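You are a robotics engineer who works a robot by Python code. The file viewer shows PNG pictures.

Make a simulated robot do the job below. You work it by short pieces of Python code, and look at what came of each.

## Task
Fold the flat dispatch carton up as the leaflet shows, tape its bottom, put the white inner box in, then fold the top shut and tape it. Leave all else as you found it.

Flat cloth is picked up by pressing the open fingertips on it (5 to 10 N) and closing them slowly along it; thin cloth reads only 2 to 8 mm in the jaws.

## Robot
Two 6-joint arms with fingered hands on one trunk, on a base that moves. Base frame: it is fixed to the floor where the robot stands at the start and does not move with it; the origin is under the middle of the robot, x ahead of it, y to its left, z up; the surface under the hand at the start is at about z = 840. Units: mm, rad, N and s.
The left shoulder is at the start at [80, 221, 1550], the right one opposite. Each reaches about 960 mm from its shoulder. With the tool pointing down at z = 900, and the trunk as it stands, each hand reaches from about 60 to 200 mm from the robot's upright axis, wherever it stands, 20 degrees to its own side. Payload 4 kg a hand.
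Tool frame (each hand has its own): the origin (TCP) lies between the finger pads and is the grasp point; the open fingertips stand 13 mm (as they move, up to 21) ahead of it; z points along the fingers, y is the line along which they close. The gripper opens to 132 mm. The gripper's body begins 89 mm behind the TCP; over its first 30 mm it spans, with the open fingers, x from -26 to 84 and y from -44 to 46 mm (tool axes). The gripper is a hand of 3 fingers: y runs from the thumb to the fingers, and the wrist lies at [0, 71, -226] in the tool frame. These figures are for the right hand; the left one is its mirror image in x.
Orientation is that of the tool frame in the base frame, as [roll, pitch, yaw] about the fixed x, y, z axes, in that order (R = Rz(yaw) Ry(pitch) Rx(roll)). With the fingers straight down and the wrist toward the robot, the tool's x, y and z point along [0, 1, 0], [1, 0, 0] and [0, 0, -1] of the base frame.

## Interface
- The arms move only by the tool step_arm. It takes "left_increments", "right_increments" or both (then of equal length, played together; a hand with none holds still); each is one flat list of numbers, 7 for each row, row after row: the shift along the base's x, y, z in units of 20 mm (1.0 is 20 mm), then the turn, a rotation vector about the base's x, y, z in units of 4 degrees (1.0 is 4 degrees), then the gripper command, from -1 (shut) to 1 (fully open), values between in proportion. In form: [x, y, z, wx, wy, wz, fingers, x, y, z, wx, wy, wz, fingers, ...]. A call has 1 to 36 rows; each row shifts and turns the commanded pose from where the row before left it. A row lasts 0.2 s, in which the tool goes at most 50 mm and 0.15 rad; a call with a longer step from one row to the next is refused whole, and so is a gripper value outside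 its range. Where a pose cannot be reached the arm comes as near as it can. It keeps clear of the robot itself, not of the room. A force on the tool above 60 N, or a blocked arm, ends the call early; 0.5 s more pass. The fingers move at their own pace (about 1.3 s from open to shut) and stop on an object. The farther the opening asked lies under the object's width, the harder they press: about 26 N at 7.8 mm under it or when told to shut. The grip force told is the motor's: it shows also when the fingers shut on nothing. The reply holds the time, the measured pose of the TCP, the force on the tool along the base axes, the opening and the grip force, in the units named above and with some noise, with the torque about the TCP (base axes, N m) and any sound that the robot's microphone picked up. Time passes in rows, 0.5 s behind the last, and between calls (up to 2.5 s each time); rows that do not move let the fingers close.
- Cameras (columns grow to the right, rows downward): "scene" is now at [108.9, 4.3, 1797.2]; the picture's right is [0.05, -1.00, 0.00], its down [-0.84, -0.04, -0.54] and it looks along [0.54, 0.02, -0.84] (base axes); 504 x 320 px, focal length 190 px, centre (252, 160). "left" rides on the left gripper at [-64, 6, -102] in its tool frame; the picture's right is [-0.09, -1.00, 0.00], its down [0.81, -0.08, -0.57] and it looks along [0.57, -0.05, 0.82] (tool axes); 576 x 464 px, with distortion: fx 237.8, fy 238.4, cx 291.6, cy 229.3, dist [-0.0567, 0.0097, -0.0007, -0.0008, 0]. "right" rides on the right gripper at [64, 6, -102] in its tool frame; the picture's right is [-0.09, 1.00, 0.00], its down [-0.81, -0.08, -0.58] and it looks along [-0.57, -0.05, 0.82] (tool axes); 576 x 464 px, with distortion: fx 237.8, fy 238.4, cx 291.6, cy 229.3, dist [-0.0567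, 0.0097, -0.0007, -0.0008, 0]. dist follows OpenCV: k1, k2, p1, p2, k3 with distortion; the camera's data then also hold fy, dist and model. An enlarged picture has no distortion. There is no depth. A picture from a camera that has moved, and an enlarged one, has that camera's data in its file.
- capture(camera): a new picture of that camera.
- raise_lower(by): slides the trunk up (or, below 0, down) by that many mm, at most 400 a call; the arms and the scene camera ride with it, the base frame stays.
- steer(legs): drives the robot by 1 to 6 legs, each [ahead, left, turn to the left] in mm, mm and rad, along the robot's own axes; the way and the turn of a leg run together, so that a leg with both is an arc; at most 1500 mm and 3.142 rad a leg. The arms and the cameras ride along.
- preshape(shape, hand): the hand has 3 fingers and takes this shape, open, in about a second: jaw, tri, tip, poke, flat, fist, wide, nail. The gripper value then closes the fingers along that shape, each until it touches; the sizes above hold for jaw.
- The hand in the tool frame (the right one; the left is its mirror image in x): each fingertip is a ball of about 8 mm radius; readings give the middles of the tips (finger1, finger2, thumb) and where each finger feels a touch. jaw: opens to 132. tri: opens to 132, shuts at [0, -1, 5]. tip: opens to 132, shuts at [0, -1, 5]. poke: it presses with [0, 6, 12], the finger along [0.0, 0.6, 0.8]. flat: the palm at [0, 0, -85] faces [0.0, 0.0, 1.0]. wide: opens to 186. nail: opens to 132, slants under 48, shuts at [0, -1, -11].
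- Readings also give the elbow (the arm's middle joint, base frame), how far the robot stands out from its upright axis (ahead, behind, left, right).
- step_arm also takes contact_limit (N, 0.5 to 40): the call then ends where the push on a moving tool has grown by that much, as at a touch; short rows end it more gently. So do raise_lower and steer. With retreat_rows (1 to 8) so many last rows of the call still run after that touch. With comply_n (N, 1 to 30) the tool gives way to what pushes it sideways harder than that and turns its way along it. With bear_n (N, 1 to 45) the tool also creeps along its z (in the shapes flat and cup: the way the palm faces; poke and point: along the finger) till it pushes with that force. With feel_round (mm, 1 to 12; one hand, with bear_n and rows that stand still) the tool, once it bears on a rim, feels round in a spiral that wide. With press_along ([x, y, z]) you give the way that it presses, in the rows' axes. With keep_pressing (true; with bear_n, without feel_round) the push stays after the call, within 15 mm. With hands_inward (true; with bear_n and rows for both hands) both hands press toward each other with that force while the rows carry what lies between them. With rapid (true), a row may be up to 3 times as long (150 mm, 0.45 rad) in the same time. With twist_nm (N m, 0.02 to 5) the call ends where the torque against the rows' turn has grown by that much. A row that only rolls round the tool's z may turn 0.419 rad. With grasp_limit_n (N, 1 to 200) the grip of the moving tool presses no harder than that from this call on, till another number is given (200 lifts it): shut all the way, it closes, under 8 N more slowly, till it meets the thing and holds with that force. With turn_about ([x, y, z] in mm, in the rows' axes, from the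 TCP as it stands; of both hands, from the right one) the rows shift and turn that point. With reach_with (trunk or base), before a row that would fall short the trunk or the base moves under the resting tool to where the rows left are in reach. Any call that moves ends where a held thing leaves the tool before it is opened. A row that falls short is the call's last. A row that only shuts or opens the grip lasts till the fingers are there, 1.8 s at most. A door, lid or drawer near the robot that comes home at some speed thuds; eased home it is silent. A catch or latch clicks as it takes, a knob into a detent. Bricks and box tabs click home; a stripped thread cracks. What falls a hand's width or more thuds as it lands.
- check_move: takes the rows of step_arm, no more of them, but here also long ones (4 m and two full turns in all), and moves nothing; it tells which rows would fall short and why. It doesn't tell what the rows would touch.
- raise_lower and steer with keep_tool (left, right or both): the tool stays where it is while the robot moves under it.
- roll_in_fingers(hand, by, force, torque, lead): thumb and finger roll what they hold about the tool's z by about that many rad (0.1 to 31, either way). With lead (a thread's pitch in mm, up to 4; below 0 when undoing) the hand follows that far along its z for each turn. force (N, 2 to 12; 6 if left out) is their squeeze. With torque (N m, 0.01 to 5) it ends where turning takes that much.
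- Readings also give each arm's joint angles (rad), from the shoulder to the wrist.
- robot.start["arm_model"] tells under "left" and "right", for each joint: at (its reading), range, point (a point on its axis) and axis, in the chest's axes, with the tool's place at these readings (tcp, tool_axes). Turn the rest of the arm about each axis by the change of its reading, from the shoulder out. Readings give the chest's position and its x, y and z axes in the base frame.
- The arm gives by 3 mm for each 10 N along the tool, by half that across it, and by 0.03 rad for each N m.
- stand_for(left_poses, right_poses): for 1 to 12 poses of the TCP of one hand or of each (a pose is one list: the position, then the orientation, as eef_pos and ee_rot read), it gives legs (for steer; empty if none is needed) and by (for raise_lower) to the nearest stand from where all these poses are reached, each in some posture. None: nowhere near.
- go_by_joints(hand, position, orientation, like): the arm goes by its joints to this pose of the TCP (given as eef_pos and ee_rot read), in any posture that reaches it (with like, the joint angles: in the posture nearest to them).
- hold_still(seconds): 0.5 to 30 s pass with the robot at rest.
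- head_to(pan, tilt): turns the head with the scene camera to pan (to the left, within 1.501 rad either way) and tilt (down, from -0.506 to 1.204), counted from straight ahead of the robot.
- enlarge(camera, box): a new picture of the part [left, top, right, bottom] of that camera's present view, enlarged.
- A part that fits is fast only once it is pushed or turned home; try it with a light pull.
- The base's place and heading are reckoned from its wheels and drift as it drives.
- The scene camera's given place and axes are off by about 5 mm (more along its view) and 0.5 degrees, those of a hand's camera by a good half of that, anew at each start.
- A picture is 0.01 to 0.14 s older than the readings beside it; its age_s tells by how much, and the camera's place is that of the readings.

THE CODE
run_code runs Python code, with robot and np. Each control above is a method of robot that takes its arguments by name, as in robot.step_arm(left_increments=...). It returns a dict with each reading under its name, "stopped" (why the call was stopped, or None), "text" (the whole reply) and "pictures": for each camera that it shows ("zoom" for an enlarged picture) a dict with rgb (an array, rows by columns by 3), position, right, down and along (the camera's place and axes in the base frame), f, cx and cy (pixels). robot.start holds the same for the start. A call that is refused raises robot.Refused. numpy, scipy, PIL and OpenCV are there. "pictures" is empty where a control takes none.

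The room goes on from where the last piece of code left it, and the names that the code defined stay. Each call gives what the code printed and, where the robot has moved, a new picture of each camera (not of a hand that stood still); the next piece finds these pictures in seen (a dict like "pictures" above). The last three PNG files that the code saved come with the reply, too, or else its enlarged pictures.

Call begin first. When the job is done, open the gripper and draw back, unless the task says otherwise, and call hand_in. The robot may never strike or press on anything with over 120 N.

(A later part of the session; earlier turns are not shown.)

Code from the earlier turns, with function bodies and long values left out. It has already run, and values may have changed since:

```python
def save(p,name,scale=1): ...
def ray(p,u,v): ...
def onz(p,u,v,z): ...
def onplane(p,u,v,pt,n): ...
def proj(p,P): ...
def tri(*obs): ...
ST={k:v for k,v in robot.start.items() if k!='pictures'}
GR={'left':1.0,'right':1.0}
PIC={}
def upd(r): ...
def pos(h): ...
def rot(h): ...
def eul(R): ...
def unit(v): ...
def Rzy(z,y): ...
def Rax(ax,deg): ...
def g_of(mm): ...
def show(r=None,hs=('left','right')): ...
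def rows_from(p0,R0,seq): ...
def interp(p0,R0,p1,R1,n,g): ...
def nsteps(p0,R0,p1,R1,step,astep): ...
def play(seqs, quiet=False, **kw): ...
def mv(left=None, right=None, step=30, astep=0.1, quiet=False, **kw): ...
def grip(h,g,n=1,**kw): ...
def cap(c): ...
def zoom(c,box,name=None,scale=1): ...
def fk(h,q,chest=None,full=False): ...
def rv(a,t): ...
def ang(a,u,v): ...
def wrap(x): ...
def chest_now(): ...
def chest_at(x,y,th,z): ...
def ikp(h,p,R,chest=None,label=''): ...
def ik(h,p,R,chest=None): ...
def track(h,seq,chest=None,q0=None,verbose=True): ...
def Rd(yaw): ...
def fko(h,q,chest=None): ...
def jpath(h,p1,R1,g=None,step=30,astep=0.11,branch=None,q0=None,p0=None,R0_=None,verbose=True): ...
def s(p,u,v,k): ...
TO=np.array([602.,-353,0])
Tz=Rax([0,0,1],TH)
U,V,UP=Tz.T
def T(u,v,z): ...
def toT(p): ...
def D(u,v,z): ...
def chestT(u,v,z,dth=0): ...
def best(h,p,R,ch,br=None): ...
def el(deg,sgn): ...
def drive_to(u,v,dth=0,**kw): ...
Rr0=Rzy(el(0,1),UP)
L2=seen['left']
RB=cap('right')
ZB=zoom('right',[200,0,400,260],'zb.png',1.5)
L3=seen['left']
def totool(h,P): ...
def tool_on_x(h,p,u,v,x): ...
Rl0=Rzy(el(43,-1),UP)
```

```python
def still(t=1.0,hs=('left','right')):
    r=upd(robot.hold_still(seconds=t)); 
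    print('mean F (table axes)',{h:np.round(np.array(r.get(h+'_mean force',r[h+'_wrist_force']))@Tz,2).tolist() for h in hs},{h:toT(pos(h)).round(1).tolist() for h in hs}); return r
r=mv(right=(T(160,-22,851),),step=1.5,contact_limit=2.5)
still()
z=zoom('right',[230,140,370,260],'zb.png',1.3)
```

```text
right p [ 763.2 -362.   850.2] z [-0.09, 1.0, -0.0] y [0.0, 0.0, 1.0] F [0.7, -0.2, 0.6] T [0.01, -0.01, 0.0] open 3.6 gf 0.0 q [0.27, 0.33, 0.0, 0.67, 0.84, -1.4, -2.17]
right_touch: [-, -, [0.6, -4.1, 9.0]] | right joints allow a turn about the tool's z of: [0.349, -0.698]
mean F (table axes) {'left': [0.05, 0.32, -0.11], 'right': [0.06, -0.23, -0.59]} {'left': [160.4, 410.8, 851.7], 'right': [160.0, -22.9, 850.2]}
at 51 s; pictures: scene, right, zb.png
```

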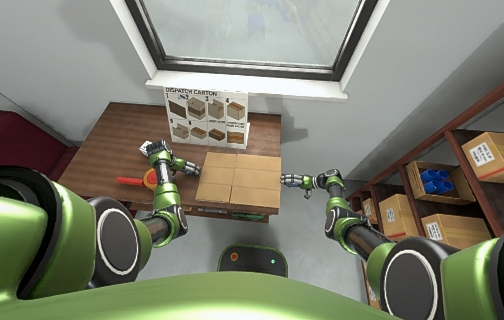

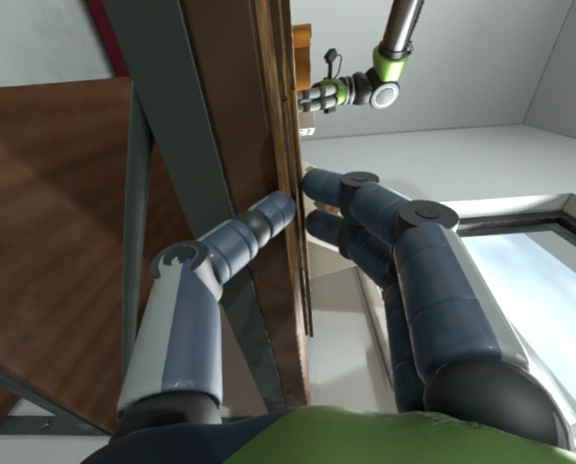

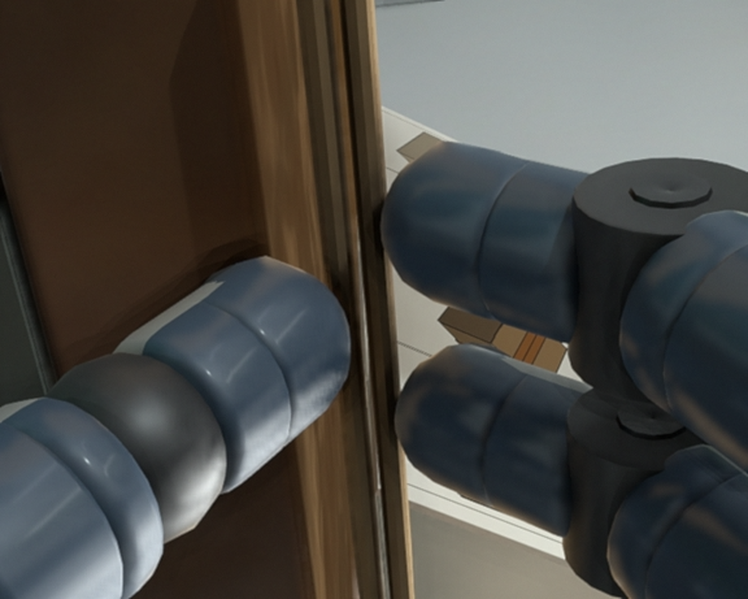

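```python
r=mv(right=(T(160,-17,855),),step=1.5,contact_limit=4)
still()
cap('left');z=zoom('right',[230,140,370,260],'zb.png',1.0)
```

```text
right p [ 761.6 -357.   855.9] z [-0.08, 1.0, -0.0] y [0.0, 0.0, 1.0] F [-0.3, -2.1, -1.0] T [-0.02, 0.0, 0.03] open 3.0 gf 0.1 q [0.26, 0.3, 0.0, 0.73, 0.84, -1.42, -2.14]
right_touch: [-, -, [0.1, -9.3, 10.1]] | right joints allow a turn about the tool's z of: [0.349, -0.873]
mean F (table axes) {'left': [0.03, 1.26, 0.46], 'right': [0.01, -2.32, 0.26]} {'left': [160.4, 411.0, 852.0], 'right': [158.7, -17.4, 856.2]}
at 53 s; pictures: scene, right, zb.png
```

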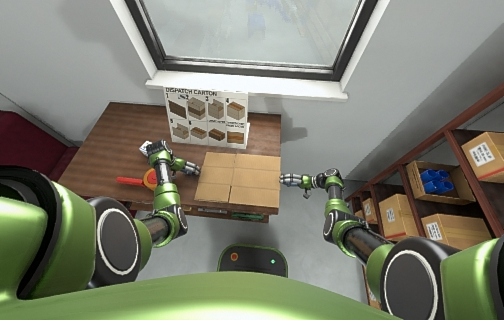

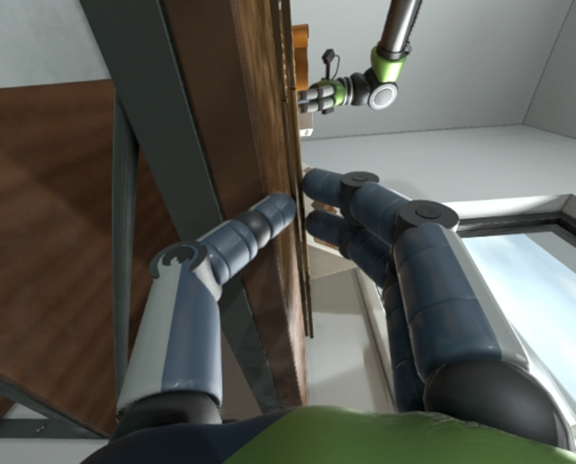

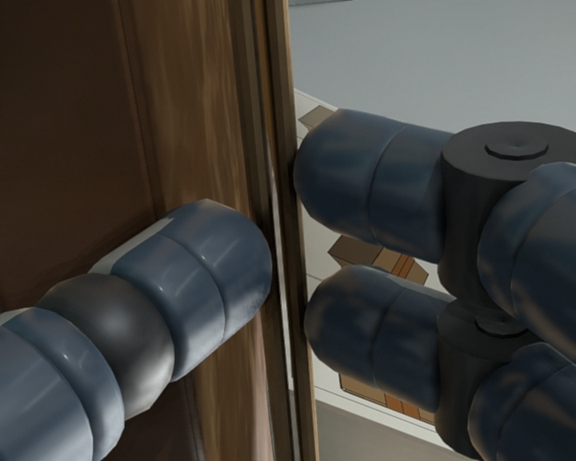

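```python
def arcpose(a,Bv=160,Bz=841,rad=170,elmax=32):
    e=min(a*0.36,elmax)-0; zt=el(e,1)
    C=T(160,Bv-rad*np.cos(np.radians(a)),Bz+rad*np.sin(np.radians(a)))
    return (C-8*zt,Rzy(zt,UP),GR['right'])
seq=[arcpose(a) for a in np.arange(6,25.1,1.5)]
print(toT(seq[0][0]),toT(seq[-1][0]))
r=play({'right':seq},contact_limit=10)
still()
z=zoom('scene',[170,135,320,230],'zb.png',1.8);cap('left');save(PIC['left'],'l.png')
```

```text
[160.  -17.1 859.1] [160.   -3.2 911.3]
right p [ 762.9 -342.   912.1] z [-0.09, 0.99, -0.15] y [-0.01, 0.14, 0.99] F [0.2, -5.1, 0.1] T [0.0, -0.04, 0.01] open 6.6 gf 8.1 q [0.2, 0.14, 0.0, 1.24, 0.71, -1.57, -1.85]
right_touch: [[11.6, 4.2, 4.8], [-11.7, 2.7, 5.0], [-0.7, -3.8, 3.5]] | right joints allow a turn about the tool's z of: [0.873, -1.047]
mean F (table axes) {'left': [-0.29, 3.84, 1.13], 'right': [-0.04, -4.47, 0.43]} {'left': [161.2, 411.5, 852.9], 'right': [161.2, -2.9, 912.0]}
at 57 s; pictures: scene, right, zb.png, l.png
```

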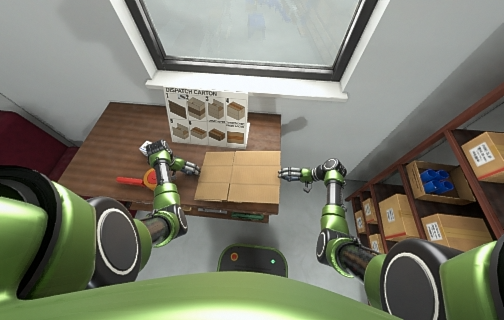

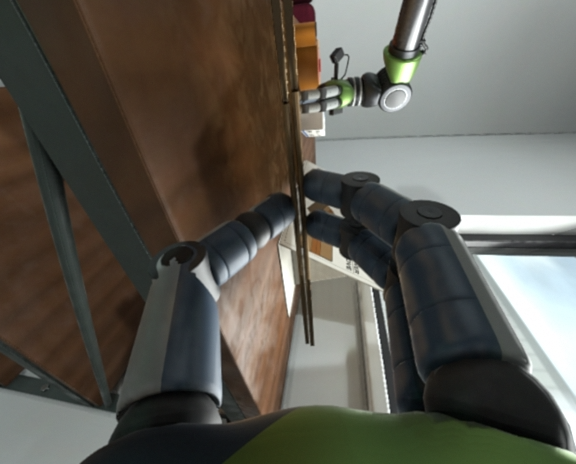

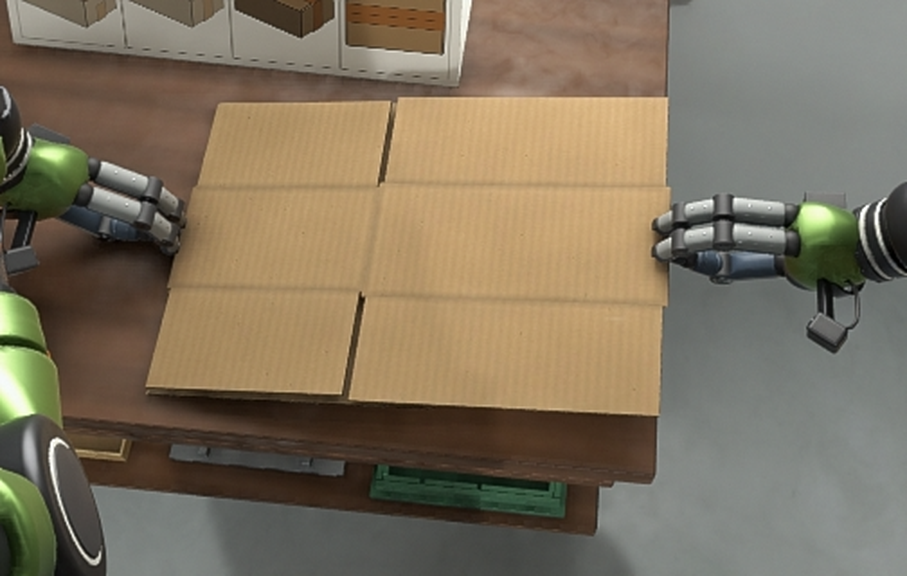

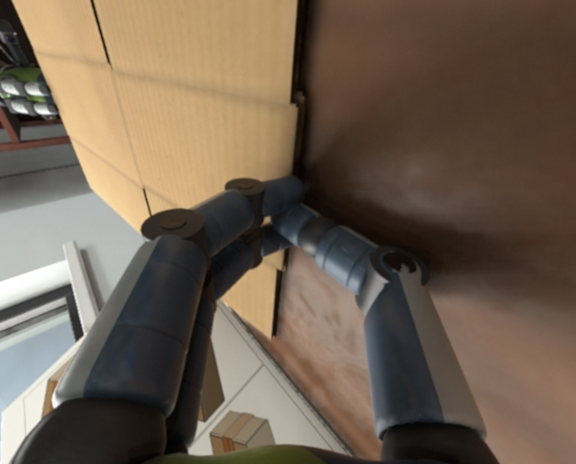

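```python
Apt=T(160,402,843)
def about_A(d,e,et=None):
    return Apt-d*el(e,1), Rzy(el(e if et is None else et,1),UP)
seq=[(*about_A(413,e),GR['right']) for e in np.arange(10.5,22.1,1.5)]
r=play({'right':seq})
r=mv(left=(T(160,411,848.5),Rzy(el(48,-1),UP)),step=2,astep=0.02,contact_limit=6)
still()
z=zoom('scene',[170,135,320,230],'zb.png',1.8)
```

```text
right p [ 760.1 -322.9  987.9] z [-0.08, 0.93, -0.36] y [-0.03, 0.36, 0.93] F [0.0, -4.7, 1.4] T [0.03, 0.0, -0.01] open 6.6 gf 9.2 q [0.08, 0.09, 0.0, 1.68, 0.51, -1.78, -1.56]
right_touch: [[11.7, 3.6, 5.3], [-12.0, 3.3, 5.4], [0.5, -4.0, 3.1]] | right joints allow a turn about the tool's z of: [0.349, -1.396]
STOPPED: stopped in row 5 (left hand): the force on the tool changed by as much as was asked; the commanded pose now lies on the row's line, as far along as the tool got
left p [726.1  70.7 853.1] z [0.06, -0.69, -0.72] y [0.06, -0.72, 0.69] F [-0.8, 2.1, 2.0] T [-0.01, 0.0, 0.02] open 0.1 gf 22.2 q [0.48, 0.21, 0.0, 1.31, 0.06, -1.55, -2.04]
right_touch: [[11.5, 2.9, 4.5], [-11.7, 3.2, 5.6], [0.7, -3.5, 2.5]] | left joints allow a turn about the tool's z of: [0.873, -1.047] | stopped in row 5 (left hand): the force on the tool changed by as much as was asked; the commanded pose now lies on the row's line, as far along as the tool got
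mean F (table axes) {'left': [0.17, 4.14, 0.45], 'right': [0.31, -3.01, 0.59]} {'left': [159.7, 411.0, 853.8], 'right': [160.0, 15.2, 989.7]}
at 62 s; pictures: scene, right, left, zb.png
```

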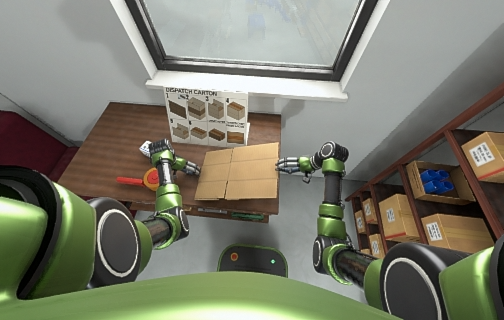

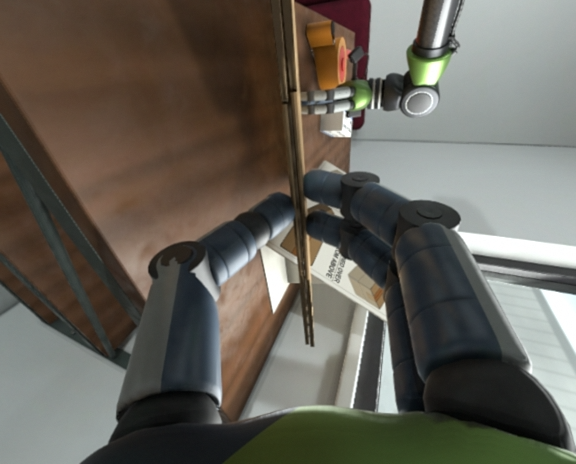

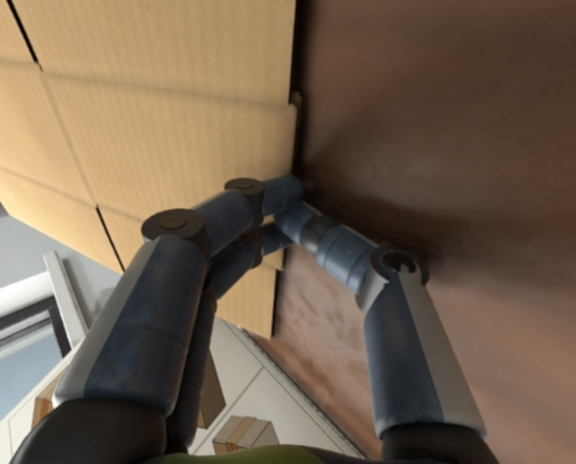

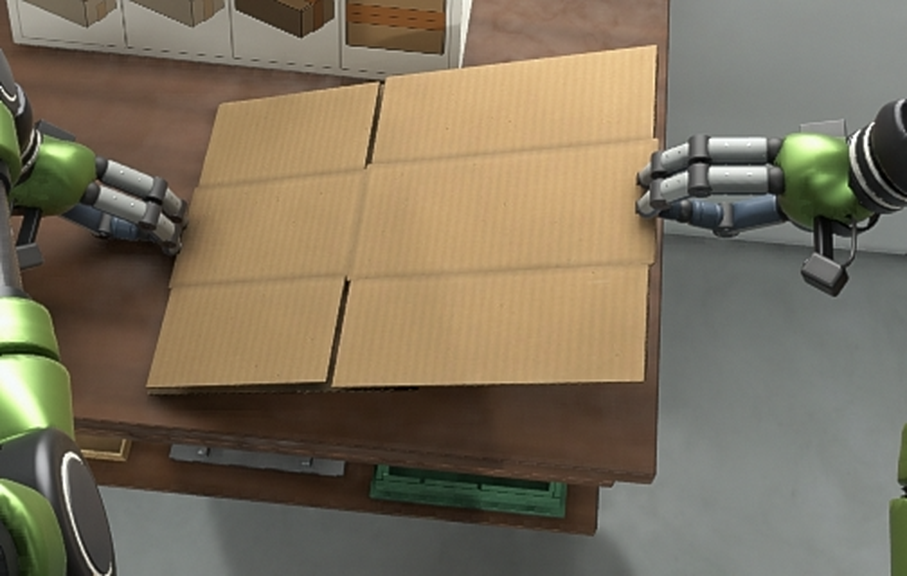

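```python
r=mv(right=(pos('right')-8*el(22,1),),step=3)
r=mv(left=(T(160,412,846),Rzy(el(48,-1),UP)),step=1.5,astep=0.02,contact_limit=4)
still()
print(toT(pos('left')),ST['left_fingertips'])
```

```text
right p [ 760.8 -329.1  991.5] z [-0.09, 0.93, -0.36] y [-0.03, 0.36, 0.93] F [-0.3, -0.4, -0.5] T [0.02, 0.0, -0.01] open 6.3 gf 7.2 q [0.1, 0.09, 0.0, 1.68, 0.51, -1.8, -1.57]
right_touch: [[11.4, 2.6, 5.5], [-12.5, 3.2, 4.8], [0.0, -4.3, 3.2]] | right joints allow a turn about the tool's z of: [0.349, -1.396]
STOPPED: stopped in row 5 (left hand): the force on the tool changed by as much as was asked; the commanded pose now lies on the row's line, as far along as the tool got
left p [726.1  69.5 849.9] z [0.06, -0.67, -0.74] y [0.06, -0.74, 0.67] F [0.1, -0.5, 1.6] T [0.01, 0.01, 0.01] open 0.1 gf 6.7 q [0.46, 0.2, 0.0, 1.32, 0.04, -1.54, -2.02]
right_touch: [[11.6, 3.0, 4.8], [-11.2, 3.6, 5.9], [0.0, -3.7, 3.5]] | left joints allow a turn about the tool's z of: [0.873, -1.047] | stopped in row 5 (left hand): the force on the tool changed by as much as was asked; the commanded pose now lies on the row's line, as far along as the tool got
mean F (table axes) {'left': [-0.17, -0.02, 1.17], 'right': [-0.22, -0.15, -0.29]} {'left': [160.3, 410.1, 849.6], 'right': [160.5, 9.7, 991.4]}
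[160.3 410.1 849.6] [[-11.8, 1.3, 3.3], [11.8, 2.7, 3.7], [-0.2, 0.9, 1.1]]
at 67 s; pictures: scene, right, left
```

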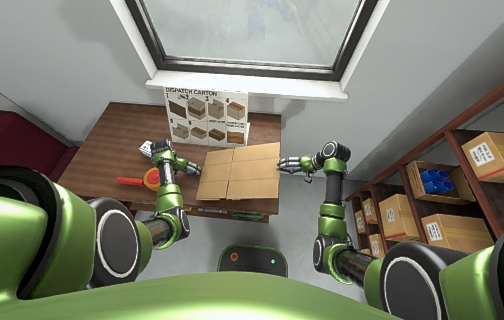

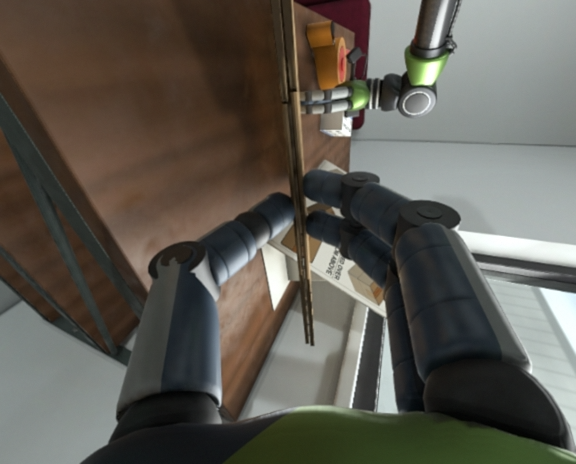

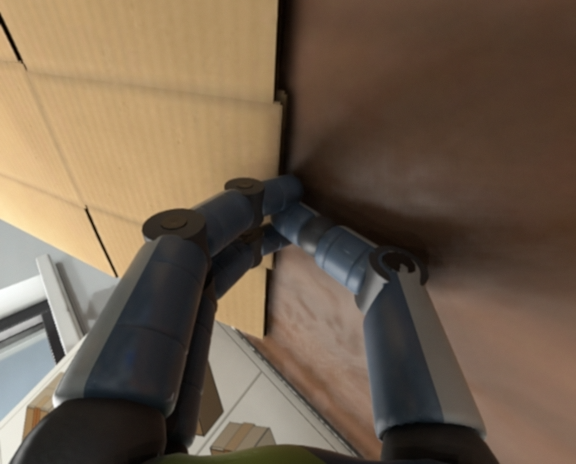

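```python
r=mv(left=(pos('left')+np.array([0,0,-1.2]),None,-1),step=1.5)
p=pos('right');R=rot('right')
Rn=Rzy(el(14,1),UP)
r=play({'right':[(p+R[:,1]*3*i+el(21,1)*2*i,R,g_of(6+6.3*i)) for i in (1,2,3)]})
r=mv(right=(None,Rn),astep=0.03)
r=mv(right=(pos('right')+el(21,1)*55,),step=8)
r=mv(right=(pos('right')+el(21,1)*35,),step=3,contact_limit=4)
still()
z=zoom('scene',[170,135,320,230],'zb.png',1.8)
```

```text
left p [725.8  69.6 849.4] z [0.06, -0.67, -0.74] y [0.06, -0.74, 0.67] F [0.4, -0.8, 2.0] T [0.01, 0.0, 0.01] open 0.1 gf 6.4 q [0.46, 0.2, 0.0, 1.32, 0.04, -1.54, -2.03]
right_touch: [[12.0, 2.4, 5.1], [-12.3, 2.9, 5.2], [0.4, -4.3, 2.8]] | left joints allow a turn about the tool's z of: [0.873, -1.047]
right p [ 759.6 -321.9  998.2] z [-0.08, 0.93, -0.36] y [-0.03, 0.36, 0.93] F [0.3, -0.7, -0.3] T [-0.01, 0.0, 0.01] open 30.5 gf 0.0 q [0.08, 0.09, 0.0, 1.7, 0.51, -1.81, -1.55]
right_touch: [-, -, [0.5, -17.9, 3.6]] | right joints allow a turn about the tool's z of: [0.349, -1.396]
right p [ 758.9 -321.5  997.4] z [-0.09, 0.97, -0.24] y [-0.02, 0.24, 0.97] F [-0.5, -1.7, -1.3] T [-0.04, 0.0, 0.02] open 25.6 gf 0.0 q [0.12, 0.09, 0.0, 1.62, 0.64, -1.76, -1.6]
right_touch: [-, -, [0.0, -13.9, 5.0]] | right joints allow a turn about the tool's z of: [0.349, -1.396]
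right p [ 755.2 -270.   977. ] z [-0.09, 0.97, -0.24] y [-0.02, 0.24, 0.97] F [-0.1, -0.8, -1.5] T [0.01, 0.01, 0.01] open 27.1 gf 0.1 q [-0.01, 0.08, 0.0, 1.57, 0.63, -1.64, -1.53]
right_touch: [-, -, [0.1, -12.5, 5.4]] | right joints allow a turn about the tool's z of: [0.698, -1.396]
right p [ 753.7 -239.7  967. ] z [-0.09, 0.97, -0.24] y [-0.02, 0.24, 0.97] F [0.8, -3.0, -0.4] T [-0.01, 0.0, 0.01] open 24.9 gf 0.0 q [-0.08, 0.09, 0.0, 1.54, 0.63, -1.57, -1.49]
right_touch: [-, -, [-0.9, -14.3, 6.3]] | right joints allow a turn about the tool's z of: [0.873, -1.396]
mean F (table axes) {'left': [-0.15, 0.87, 2.51], 'right': [-0.03, -2.33, 0.11]} {'left': [160.2, 409.4, 848.8], 'right': [160.5, 100.9, 966.8]}
at 79 s; pictures: scene, right, zb.png
```

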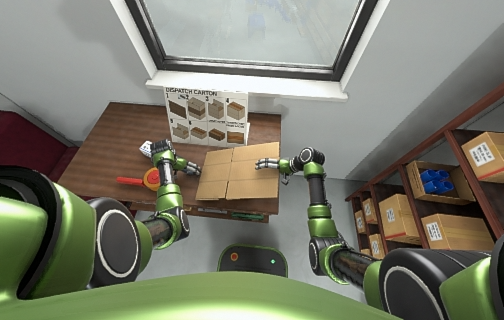

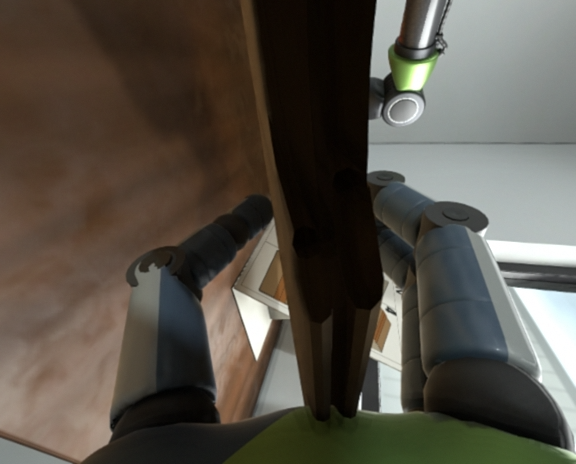

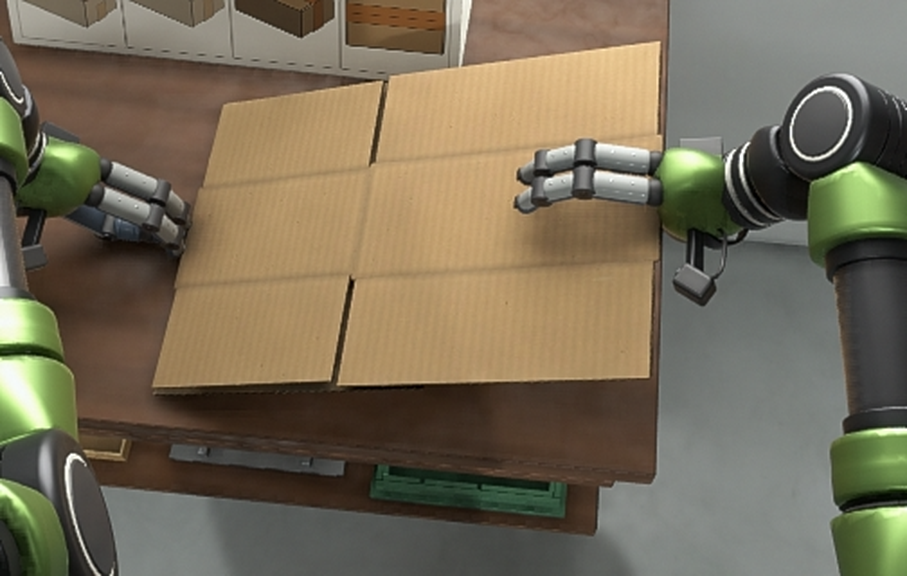

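```python
p=pos('right');R=rot('right')
seq=[(p+el(21,1)*d,R,g_of(o)) for d,o in [(1.5,25),(3,25),(4,32),(5,40),(6,48),(7,56),(8,64),(9,72),(10,80),(11,80)]]
r=play({'right':seq},contact_limit=20)
still()
z=zoom('scene',[170,135,320,230],'zb.png',1.8)
```

```text
right p [ 753.3 -233.4  962.9] z [-0.09, 0.97, -0.24] y [-0.02, 0.24, 0.97] F [1.4, -12.7, 3.5] T [-0.1, -0.03, -0.02] open 79.1 gf 0.0 q [-0.1, 0.09, 0.0, 1.52, 0.62, -1.55, -1.48]
right joints allow a turn about the tool's z of: [0.873, -1.396]
mean F (table axes) {'left': [-0.59, 10.18, 3.37], 'right': [0.27, -12.28, 3.83]} {'left': [160.8, 413.2, 852.0], 'right': [162.9, 107.7, 962.3]}
at 84 s; pictures: scene, right, zb.png
```

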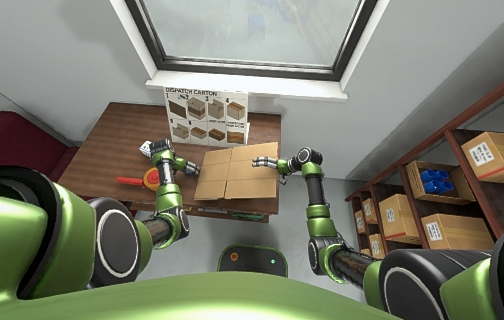

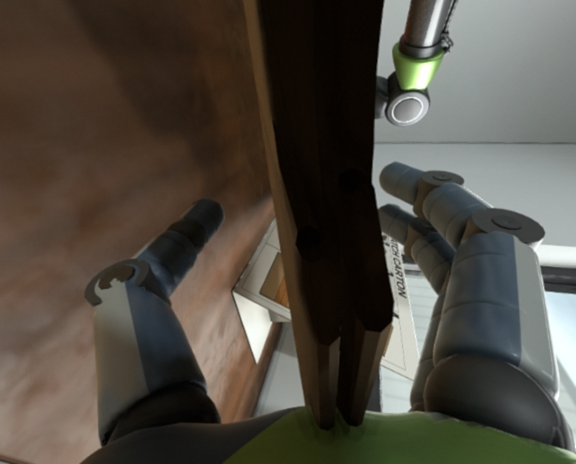

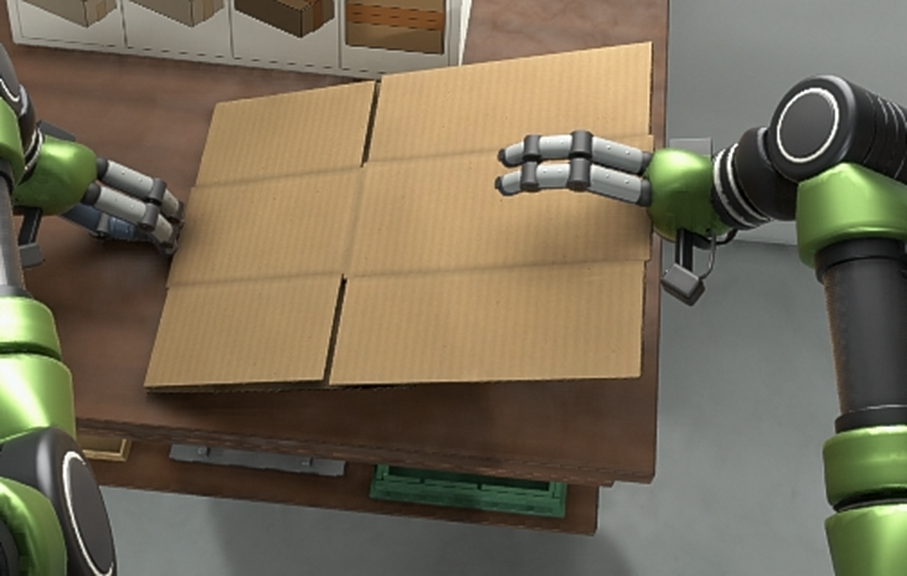

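```python
p=pos('right');R=rot('right')
seq=[(p-el(21,1)*d,R,g_of(o)) for d,o in [(0.5,60),(1,45),(2,30),(3,26),(5,26),(8,26),(11,26),(13,26)]]
r=play({'right':seq})
still()
r=mv(left=(T(160,425,900),),step=10)
r=mv(right=(T(160,-30,945),Rzy(el(10,1),UP)),step=8)
z=zoom('scene',[170,135,320,230],'zb.png',1.8)
```

```text
right p [ 752.6 -239.3  966.9] z [-0.09, 0.97, -0.24] y [-0.02, 0.24, 0.97] F [0.1, -0.7, 0.0] T [0.03, -0.01, 0.02] open 26.5 gf 0.0 q [-0.08, 0.09, 0.0, 1.54, 0.63, -1.57, -1.49]
right joints allow a turn about the tool's z of: [0.873, -1.396]
mean F (table axes) {'left': [0.26, 1.25, 2.82], 'right': [-0.05, -0.58, -0.48]} {'left': [159.8, 411.2, 848.6], 'right': [159.9, 100.0, 966.9]}
left p [725.8  86.4 900.3] z [0.06, -0.67, -0.74] y [0.06, -0.74, 0.67] F [-0.5, -0.1, -1.0] T [-0.03, 0.0, 0.0] open 0.1 gf 17.3 q [0.49, 0.21, 0.0, 1.45, 0.04, -1.68, -2.05]
right_touch: [-, -, [-0.1, -14.0, 5.0]] | left joints allow a turn about the tool's z of: [0.873, -0.524]
right p [ 764.2 -370.   944.6] z [-0.09, 0.98, -0.17] y [-0.02, 0.17, 0.99] F [-0.2, 0.5, -0.3] T [0.04, 0.01, -0.01] open 25.4 gf 0.0 q [0.25, 0.13, 0.0, 1.38, 0.68, -1.69, -1.82]
right joints allow a turn about the tool's z of: [0.524, -1.047]
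at 95 s; pictures: scene, right, left, zb.png
```

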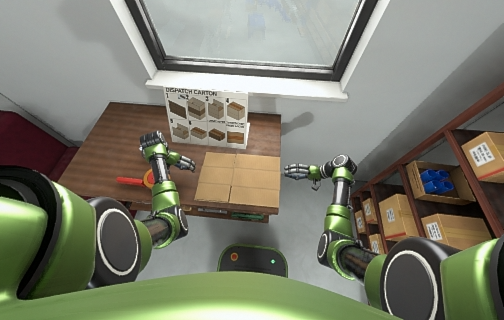

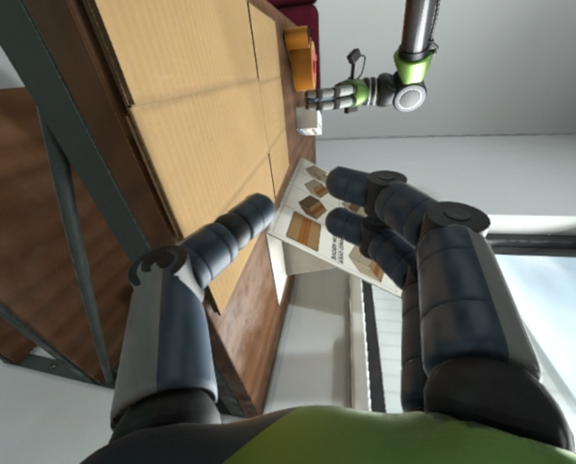

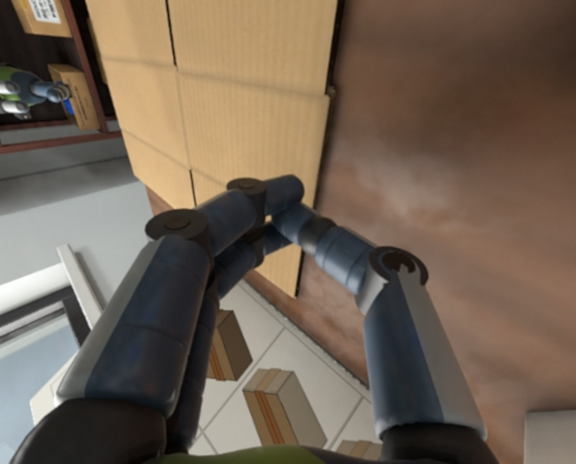

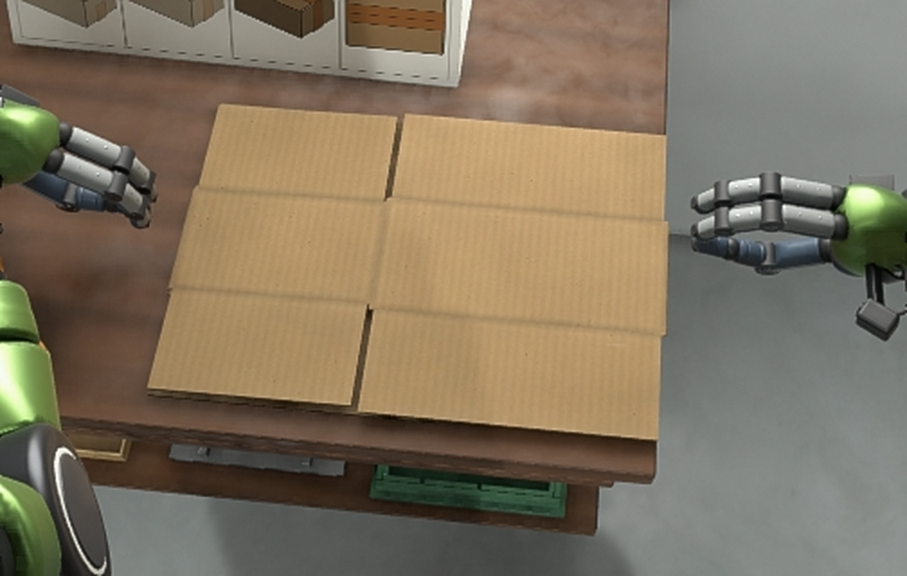

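```python
def az(a,e): return D(np.cos(np.radians(a))*np.cos(np.radians(e)),np.sin(np.radians(a))*np.cos(np.radians(e)),-np.sin(np.radians(e)))
res=[]
for ins,bk in (('left','right'),('right','left')):
  sg=1 if bk=='left' else -1
  for bu in (-480,-530,-580,-630):
    for bv in (50,150,250,350):
      for z in (1150,1250,1350,1450):
        ch=chestT(bu,bv,z)
        for yup in (1,-1):
          m1=min(best(ins,T(u,190,zz),Rzy(az(0,0),UP*yup),ch)[0] for u,zz in ((-70,850),(0,850),(40,930)))
          for e in (45,60,75):
            m2=min(best(bk,T(u,170,852),Rzy(az(0,e),V*sg),ch)[0] for u in (262,315))
            res.append((round(min(m1,m2),2),ins,bu,bv,z,yup,e,round(m1,2),round(m2,2)))
res.sort(reverse=True)
for x in res[:25]: print(x)
```

```text
(0.75, 'left', -580, 250, 1150, -1, 45, 0.76, 0.75)
(0.74, 'left', -530, 250, 1350, 1, 45, 0.78, 0.74)
(0.72, 'right', -580, 150, 1150, -1, 45, 0.72, 0.82)
(0.71, 'right', -530, 150, 1250, -1, 60, 0.71, 0.74)
(0.71, 'right', -530, 150, 1250, -1, 45, 0.71, 0.94)
(0.71, 'right', -580, 50, 1150, -1, 45, 0.8, 0.71)
(0.7, 'left', -580, 250, 1250, -1, 45, 0.76, 0.7)
(0.69, 'right', -530, 50, 1350, 1, 45, 0.69, 0.76)
(0.69, 'left', -530, 250, 1250, -1, 45, 0.69, 0.86)
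(0.68, 'right', -580, 50, 1250, -1, 45, 0.68, 0.73)
(0.67, 'left', -530, 350, 1350, 1, 45, 0.67, 0.77)
(0.67, 'left', -530, 250, 1250, -1, 60, 0.69, 0.67)
(0.67, 'left', -530, 250, 1150, -1, 45, 0.67, 0.67)
(0.66, 'right', -480, 150, 1350, 1, 60, 0.66, 0.84)
(0.66, 'right', -480, 150, 1350, 1, 45, 0.66, 1.01)
(0.66, 'left', -480, 150, 1250, -1, 60, 0.66, 0.71)
(0.66, 'left', -480, 150, 1250, -1, 45, 0.66, 0.94)
(0.66, 'left', -580, 350, 1250, -1, 45, 0.66, 0.73)
(0.65, 'left', -530, 150, 1250, -1, 60, 0.65, 0.66)
(0.65, 'left', -530, 150, 1250, -1, 45, 0.65, 0.95)
(0.65, 'left', -580, 350, 1150, -1, 45, 0.78, 0.65)
(0.65, 'left', -580, 250, 1250, 1, 45, 0.65, 0.7)
(0.64, 'right', -530, 150, 1350, 1, 45, 0.77, 0.64)
(0.64, 'right', -580, 50, 1250, 1, 45, 0.64, 0.73)
(0.64, 'left', -480, 250, 1350, 1, 60, 0.64, 0.8)
at 95 s; pictures: none, as the robot has not moved
```

```python
r=mv(left=(T(150,400,965),Rzy(el(35,-1),UP)),right=(T(160,-60,970),),quiet=True)
r=drive_to(-500,200)
Rf=Rzy(az(0,0),UP)
Rb=Rzy(az(0,58),-V); Rb=Rb@Rax([0,0,1],-4.6)
print('thumb,f2',(Rb@np.array([0,-75,4]))@Tz,(Rb@np.array([-12,74,5]))@Tz)
sr=jpath('right',T(200,150,1060),Rb,g=1)
sl=jpath('left',T(-100,250,960),Rf,g=-1)
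for s_ in (sl,sr): print(np.array([toT(x[0]) for x in s_])[::3])
print(ST['chest position'])
```

```text
left p [530.5 152.1 963.2] z [0.08, -0.81, -0.57] y [0.06, -0.57, 0.82] F [-0.3, -0.8, -0.6] T [0.01, 0.01, 0.01] open 0.1 gf 26.5 q [0.54, 0.2, 0.0, 1.57, 0.24, -1.89, -2.04]
right p [ 584.4 -302.4  969.9] z [-0.09, 0.98, -0.17] y [-0.02, 0.17, 0.98] F [-0.3, 0.0, -0.9] T [-0.04, -0.01, 0.0] open 25.4 gf 0.0 q [0.32, 0.14, 0.0, 1.44, 0.67, -1.78, -1.83]
[83.0, -200.2, 0.084]
thumb,f2 [-3.  74.8 -6.6] [ -2.5 -74.7  -7.4]
right n 27 margin 0.61 q1 [-0.2, 0.43, 0.0, 1.55, 0.6, -1.4, 1.56] tcp range [ 602.4 -295.7  973.6] [ 810.5 -186.1 1060. ] tips range [ 597.8 -298.5  888.8] [ 868.7 -102.6 1069.6]
left n 41 margin 0.58 q1 [-1.05, -0.46, 0.0, 1.86, 2.28, 1.07, -1.78] tcp range [ 480.6 -198.6  960. ] [ 648.1  132.3 1134.1] tips range [ 493.5 -210.6  876. ] [ 709.8  168.9 1203. ]
[[ -12.6  488.2  961.2]
 [  25.   420.1  964.9]
 [  50.9  350.   981.9]
 [  64.2  284.6 1009.4]
 [  66.3  229.7 1043.1]
 [  60.4  189.  1077.6]
 [  50.1  163.8 1107.3]
 [  38.1  152.9 1127.4]
 [  26.   153.7 1134.1]
 [  13.4  162.6 1125.5]
 [  -1.8  176.8 1102.1]
 [ -22.   194.4 1066.1]
 [ -49.8  215.3 1022. ]
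 [ -86.1  240.4  975.2]]
[[   5.4   57.1  973.6]
 [  59.3   68.9  984.1]
 [ 108.5   75.9  994.1]
 [ 150.4   79.2 1004. ]
 [ 183.    81.1 1013.9]
 [ 205.    84.3 1023.6]
 [ 216.2   91.7 1032.9]
 [ 217.3  106.  1042.2]
 [ 209.4  129.1 1052.2]]
[85.2, -197.1, 1480.6]
at 101 s; pictures: scene, right, left
```

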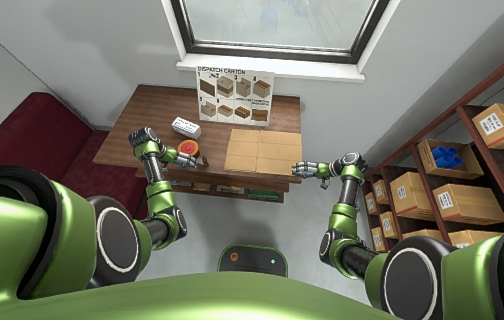

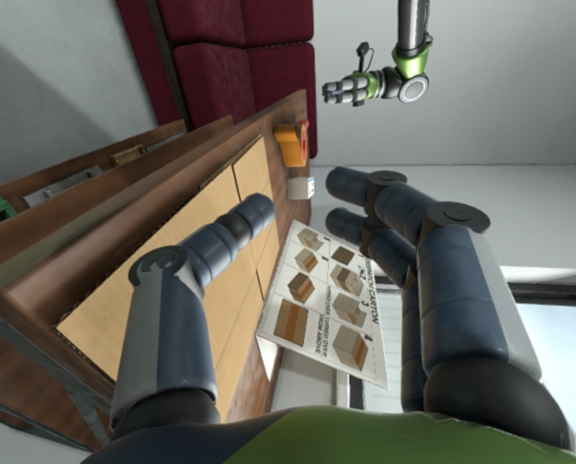

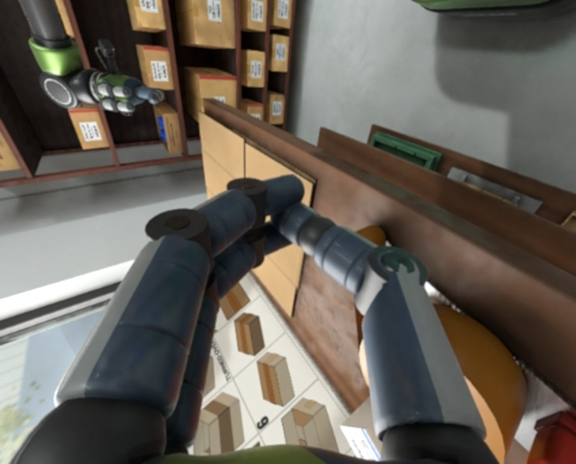

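```python
r=play({'right':sr})
ch=chestT(-500,200,1350)
for u,zz in ((-70,850),(0,850),(40,930)):
    ikp('left',T(u,190,zz),Rf,ch)
    ikp('left',T(u,190,zz),Rzy(az(-15,0),UP),ch)
ikp('left',T(-60,260,980),Rf)
def gbj(h,p,R,br=None):
    s=ik(h,p,R)
    if br is not None: s=[x for x in s if np.sign(x[1][5])==br]
    r=upd(robot.go_by_joints(hand=h,position=[float(x) for x in p],orientation=eul(R),like=[float(x) for x in s[0][1]])); show(r,(h,)); return r
```

```text
right p [ 788.3 -185.  1059.7] z [0.53, 0.05, -0.85] y [0.16, -0.99, 0.04] F [0.0, 0.2, 0.7] T [0.02, -0.02, -0.02] open 131.5 gf 0.1 q [-0.2, 0.42, 0.0, 1.56, 0.6, -1.4, 1.56]
right joints allow a turn about the tool's z of: [1.222, -1.222]
 left [(0.74, [-1.09, -0.31, 0.0, 1.82, -0.83, -1.17, 1.3]), (0.55, [-1.09, -0.31, 0.0, 1.82, 2.31, 1.17, -1.84])]
 left [(0.66, [-0.94, -0.43, 0.0, 1.91, -0.68, -0.85, 0.97]), (0.4, [-0.94, -0.43, 0.0, 1.91, 2.46, 0.85, -2.17])]
 left [(0.83, [-0.88, -0.21, 0.0, 1.74, -0.76, -1.03, 1.12]), (0.48, [-0.88, -0.21, 0.0, 1.74, 2.38, 1.03, -2.02])]
 left [(0.75, [-0.72, -0.31, 0.0, 1.82, -0.51, -0.76, 0.69]), (0.23, [-0.72, -0.31, 0.0, 1.82, 2.63, 0.76, -2.45])]
 left [(0.65, [-0.79, -0.15, 0.0, 1.91, -0.63, -1.16, 0.87]), (0.35, [-0.79, -0.15, 0.0, 1.91, 2.51, 1.16, -2.28])]
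 left [(0.58, [-0.63, -0.23, 0.0, 1.99, -0.34, -0.95, 0.45]), (0.06, [-0.63, -0.23, 0.0, 1.99, 2.8, 0.95, -2.69])]
 left [(0.65, [-0.87, -0.44, 0.0, 1.91, -0.78, -0.98, 1.16]), (0.5, [-0.87, -0.44, 0.0, 1.91, 2.36, 0.98, -1.99])]
at 109 s; pictures: scene, right
```

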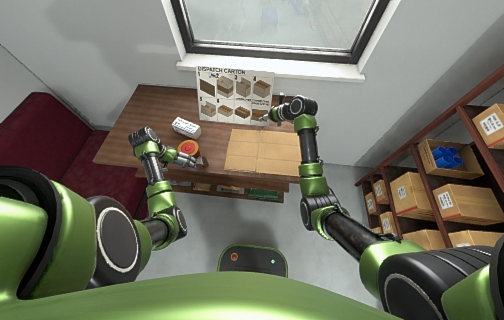

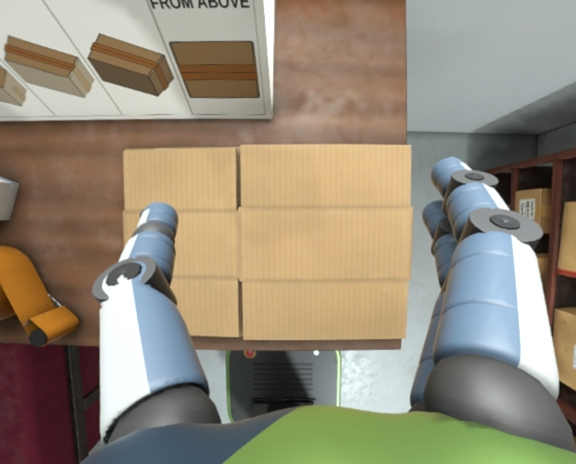

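```python
Rv=seen['right']
for n,uv,z in (('fl',(124,150),848),('fr',(411,145),854),('nr',(405,337),854),('Dn',(240,338),854),('Df',(239,146),854),('A2',(122,211),848),('C2',(412,207),854),('tcorner',(401,349),840),('tedge',(90,345),840),('leafR',(273,119),840),('leafL',(5,122),840)): print(n,toT(onz(Rv,*uv,z)))
r=mv(left=(T(-40,470,1010),Rzy(el(25,-1),UP)),quiet=True)
sl=jpath('left',T(-80,300,1000),Rf,g=-1,branch=-1)
print(np.array([np.r_[toT(x[0]),(x[1][:,2]@Tz)*10] for x in sl])[::3])
```

```text
fl [297.3 392.2 848. ]
fr [296.7 -10.5 854. ]
nr [ 25.4  -7.9 854. ]
Dn [ 27.3 230.3 854. ]
Df [296.7 225.2 854. ]
A2 [210.8 398.5 848. ]
C2 [211.9 -12.5 854. ]
tcorner [ -1.   -9.4 840. ]
tedge [  3.9 471.3 840. ]
leafR [337.9 179.5 840. ]
leafL [347.8 586.5 840. ]
left n 27 margin 0.52 q1 [-0.81, -0.56, 0.0, 2.04, -0.75, -0.95, 1.1] tcp range [496.2 -61.1 888.7] [ 575.  102. 1000.] tips range [509.1 -60.  822.7] [ 630.  130. 1084.]
[[-28.2 459.2 989.4   0.6  -8.8  -4.8]
 [ -8.7 420.1 947.6   2.1  -7.7  -6. ]
 [  1.7 393.2 914.    3.6  -6.1  -7. ]
 [  5.4 375.8 893.6   5.1  -4.3  -7.4]
 [  3.9 363.8 888.9   6.6  -2.6  -7. ]
 [ -2.8 353.  899.2   7.9  -1.3  -5.9]
 [-15.4 340.6 921.2   9.   -0.4  -4.4]
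 [-34.7 326.2 950.1   9.7   0.1  -2.6]
 [-60.2 310.5 980.8  10.    0.1  -0.9]]
at 112 s; pictures: scene, left
```

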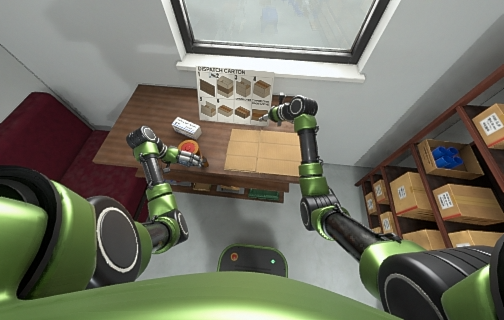

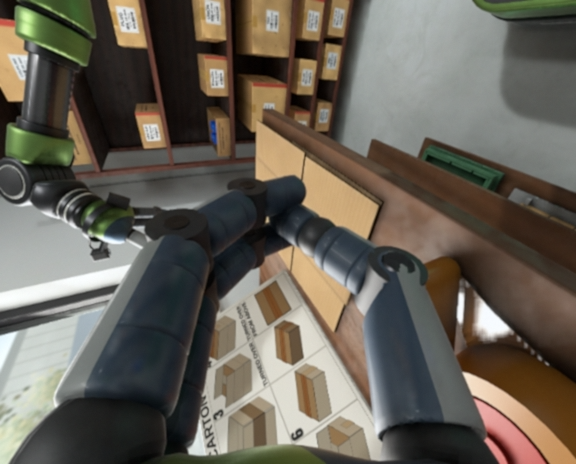

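```python
r=play({'left':sl})
r=mv(left=(T(-100,300,1000),),quiet=True)
r=upd(robot.raise_lower(by=-130))
print(toT(pos('left')),toT(pos('right')))
track('right',interp(pos('right'),rot('right'),T(320,180,857),Rb,10,1))
r=mv(right=(T(316,180,880),Rb),step=20)
z=zoom('scene',[200,100,350,195],'zb.png',1.8)
```

```text
left p [ 495.9  -63.  1000. ] z [1.0, 0.08, -0.01] y [0.01, -0.0, 1.0] F [0.3, -0.7, 0.7] T [-0.02, 0.01, 0.03] open 0.1 gf 26.1 q [-0.81, -0.56, 0.0, 2.04, -0.75, -0.94, 1.09]
left joints allow a turn about the tool's z of: [3.491, -0.698]
[-99.1 300.6 870. ] [198.  152.6 930.5]
right min margin 0.55 at 9/10 [-0.21, 0.86, 0.0, 0.58, 0.74, -0.97, 1.2] jump 0.18 end [-0.21, 0.86, 0.0, 0.58, 0.74, -0.97, 1.2]
right p [ 901.1 -145.6  880.5] z [0.53, 0.05, -0.85] y [0.16, -0.99, 0.04] F [0.7, 0.0, 0.0] T [-0.04, 0.0, -0.05] open 131.5 gf 0.0 q [-0.21, 0.8, 0.0, 0.76, 0.69, -1.06, 1.3]
right joints allow a turn about the tool's z of: [1.047, -0.524]
at 126 s; pictures: scene, right, left, zb.png
```

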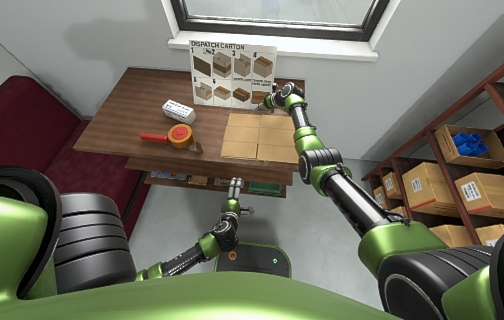

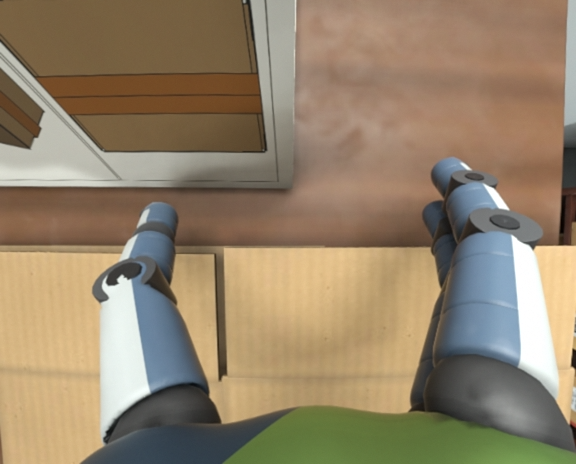

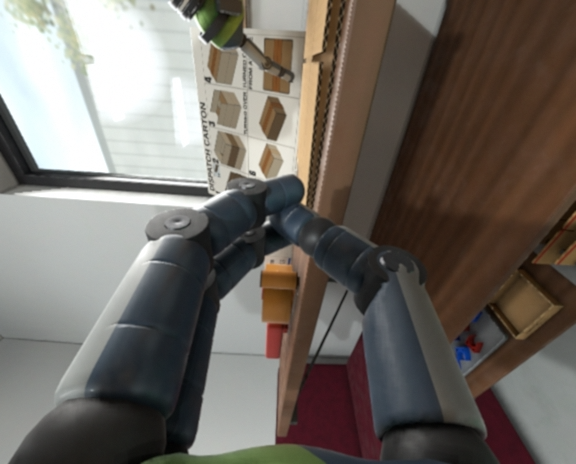

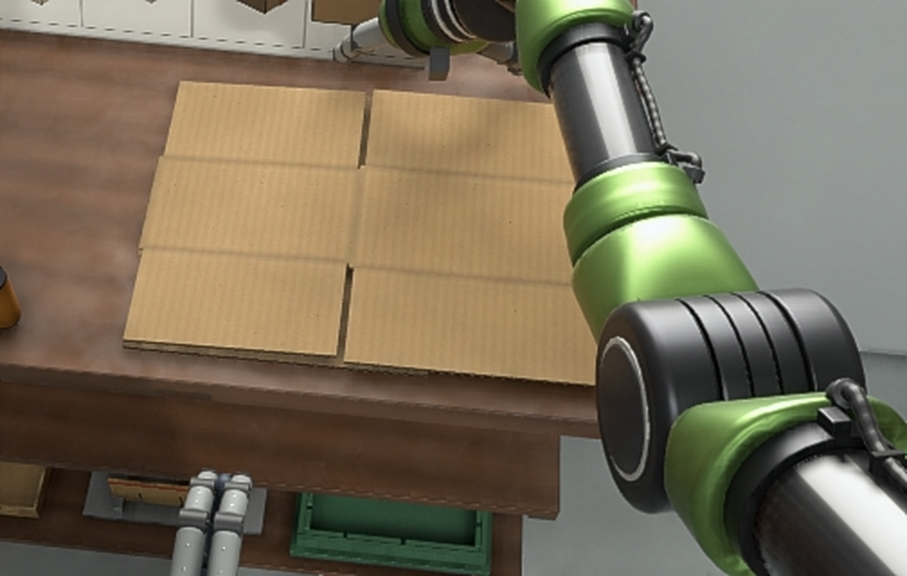

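```python
r=mv(right=(T(316,180,850),),step=4,contact_limit=3)
print(toT(pos('right')))
zr=toT(pos('right'))[2]+1.5
r=mv(right=(T(316,180,zr),),step=4,quiet=True)
r=mv(right=(T(265,180,zr),),step=5,contact_limit=6)
r=mv(left=(T(-70,230,848),Rf,1.0),step=20)
grip('left',1.0)
LF=cap('left')
u,v=proj(LF,T(-18,190,848))[0];print(u,v)
ZF=zoom('left',[u-90,v-110,u+90,v+110],'zf.png',1.6)
```

```text
STOPPED: stopped in row 8 (right hand): the force on the tool changed by as much as was asked; the commanded pose now lies on the row's line, as far along as the tool got
right p [ 902.6 -146.3  854.9] z [0.53, 0.05, -0.85] y [0.16, -0.99, 0.04] F [-0.7, 0.2, 1.9] T [0.01, 0.02, -0.01] open 131.9 gf 0.0 q [-0.21, 0.83, 0.0, 0.62, 0.74, -0.98, 1.22]
right_touch: [-, [-16.2, 77.3, 11.2], [-4.3, -77.7, 10.7]] | right joints allow a turn about the tool's z of: [1.047, -0.349] | stopped in row 8 (right hand): the force on the tool changed by as much as was asked; the commanded pose now lies on the row's line, as far along as the tool got
[317.5 179.7 854.9]
right p [ 850.9 -150.   856.9] z [0.53, 0.05, -0.85] y [0.15, -0.99, 0.04] F [0.7, 0.1, -0.2] T [0.0, -0.04, 0.0] open 131.9 gf 0.0 q [-0.23, 0.6, 0.0, 1.04, 0.65, -1.11, 1.38]
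right joints allow a turn about the tool's z of: [1.047, -4.887]
left p [ 511.  -129.6  845.7] z [1.0, 0.09, -0.0] y [0.0, -0.0, 1.0] F [-0.6, -0.2, -0.5] T [0.02, 0.04, 0.0] open 131.5 gf 0.0 q [-0.99, -0.39, 0.0, 1.86, -0.82, -1.08, 1.26]
left joints allow a turn about the tool's z of: [4.014, -0.873]
left p [ 511.1 -129.6  845.9] z [1.0, 0.09, -0.0] y [0.0, -0.0, 1.0] F [0.3, 0.2, 0.1] T [0.01, 0.02, 0.01] open 131.5 gf 0.0 q [-0.99, -0.39, 0.0, 1.86, -0.82, -1.07, 1.25]
left_mean force: [0.4, 0.03, 0.26] | right_mean force: [0.64, 0.62, 0.04] | left joints allow a turn about the tool's z of: [4.014, -0.873]
293.6427579694345 109.85560196897038
at 136 s; pictures: scene, right, left, zf.png
```

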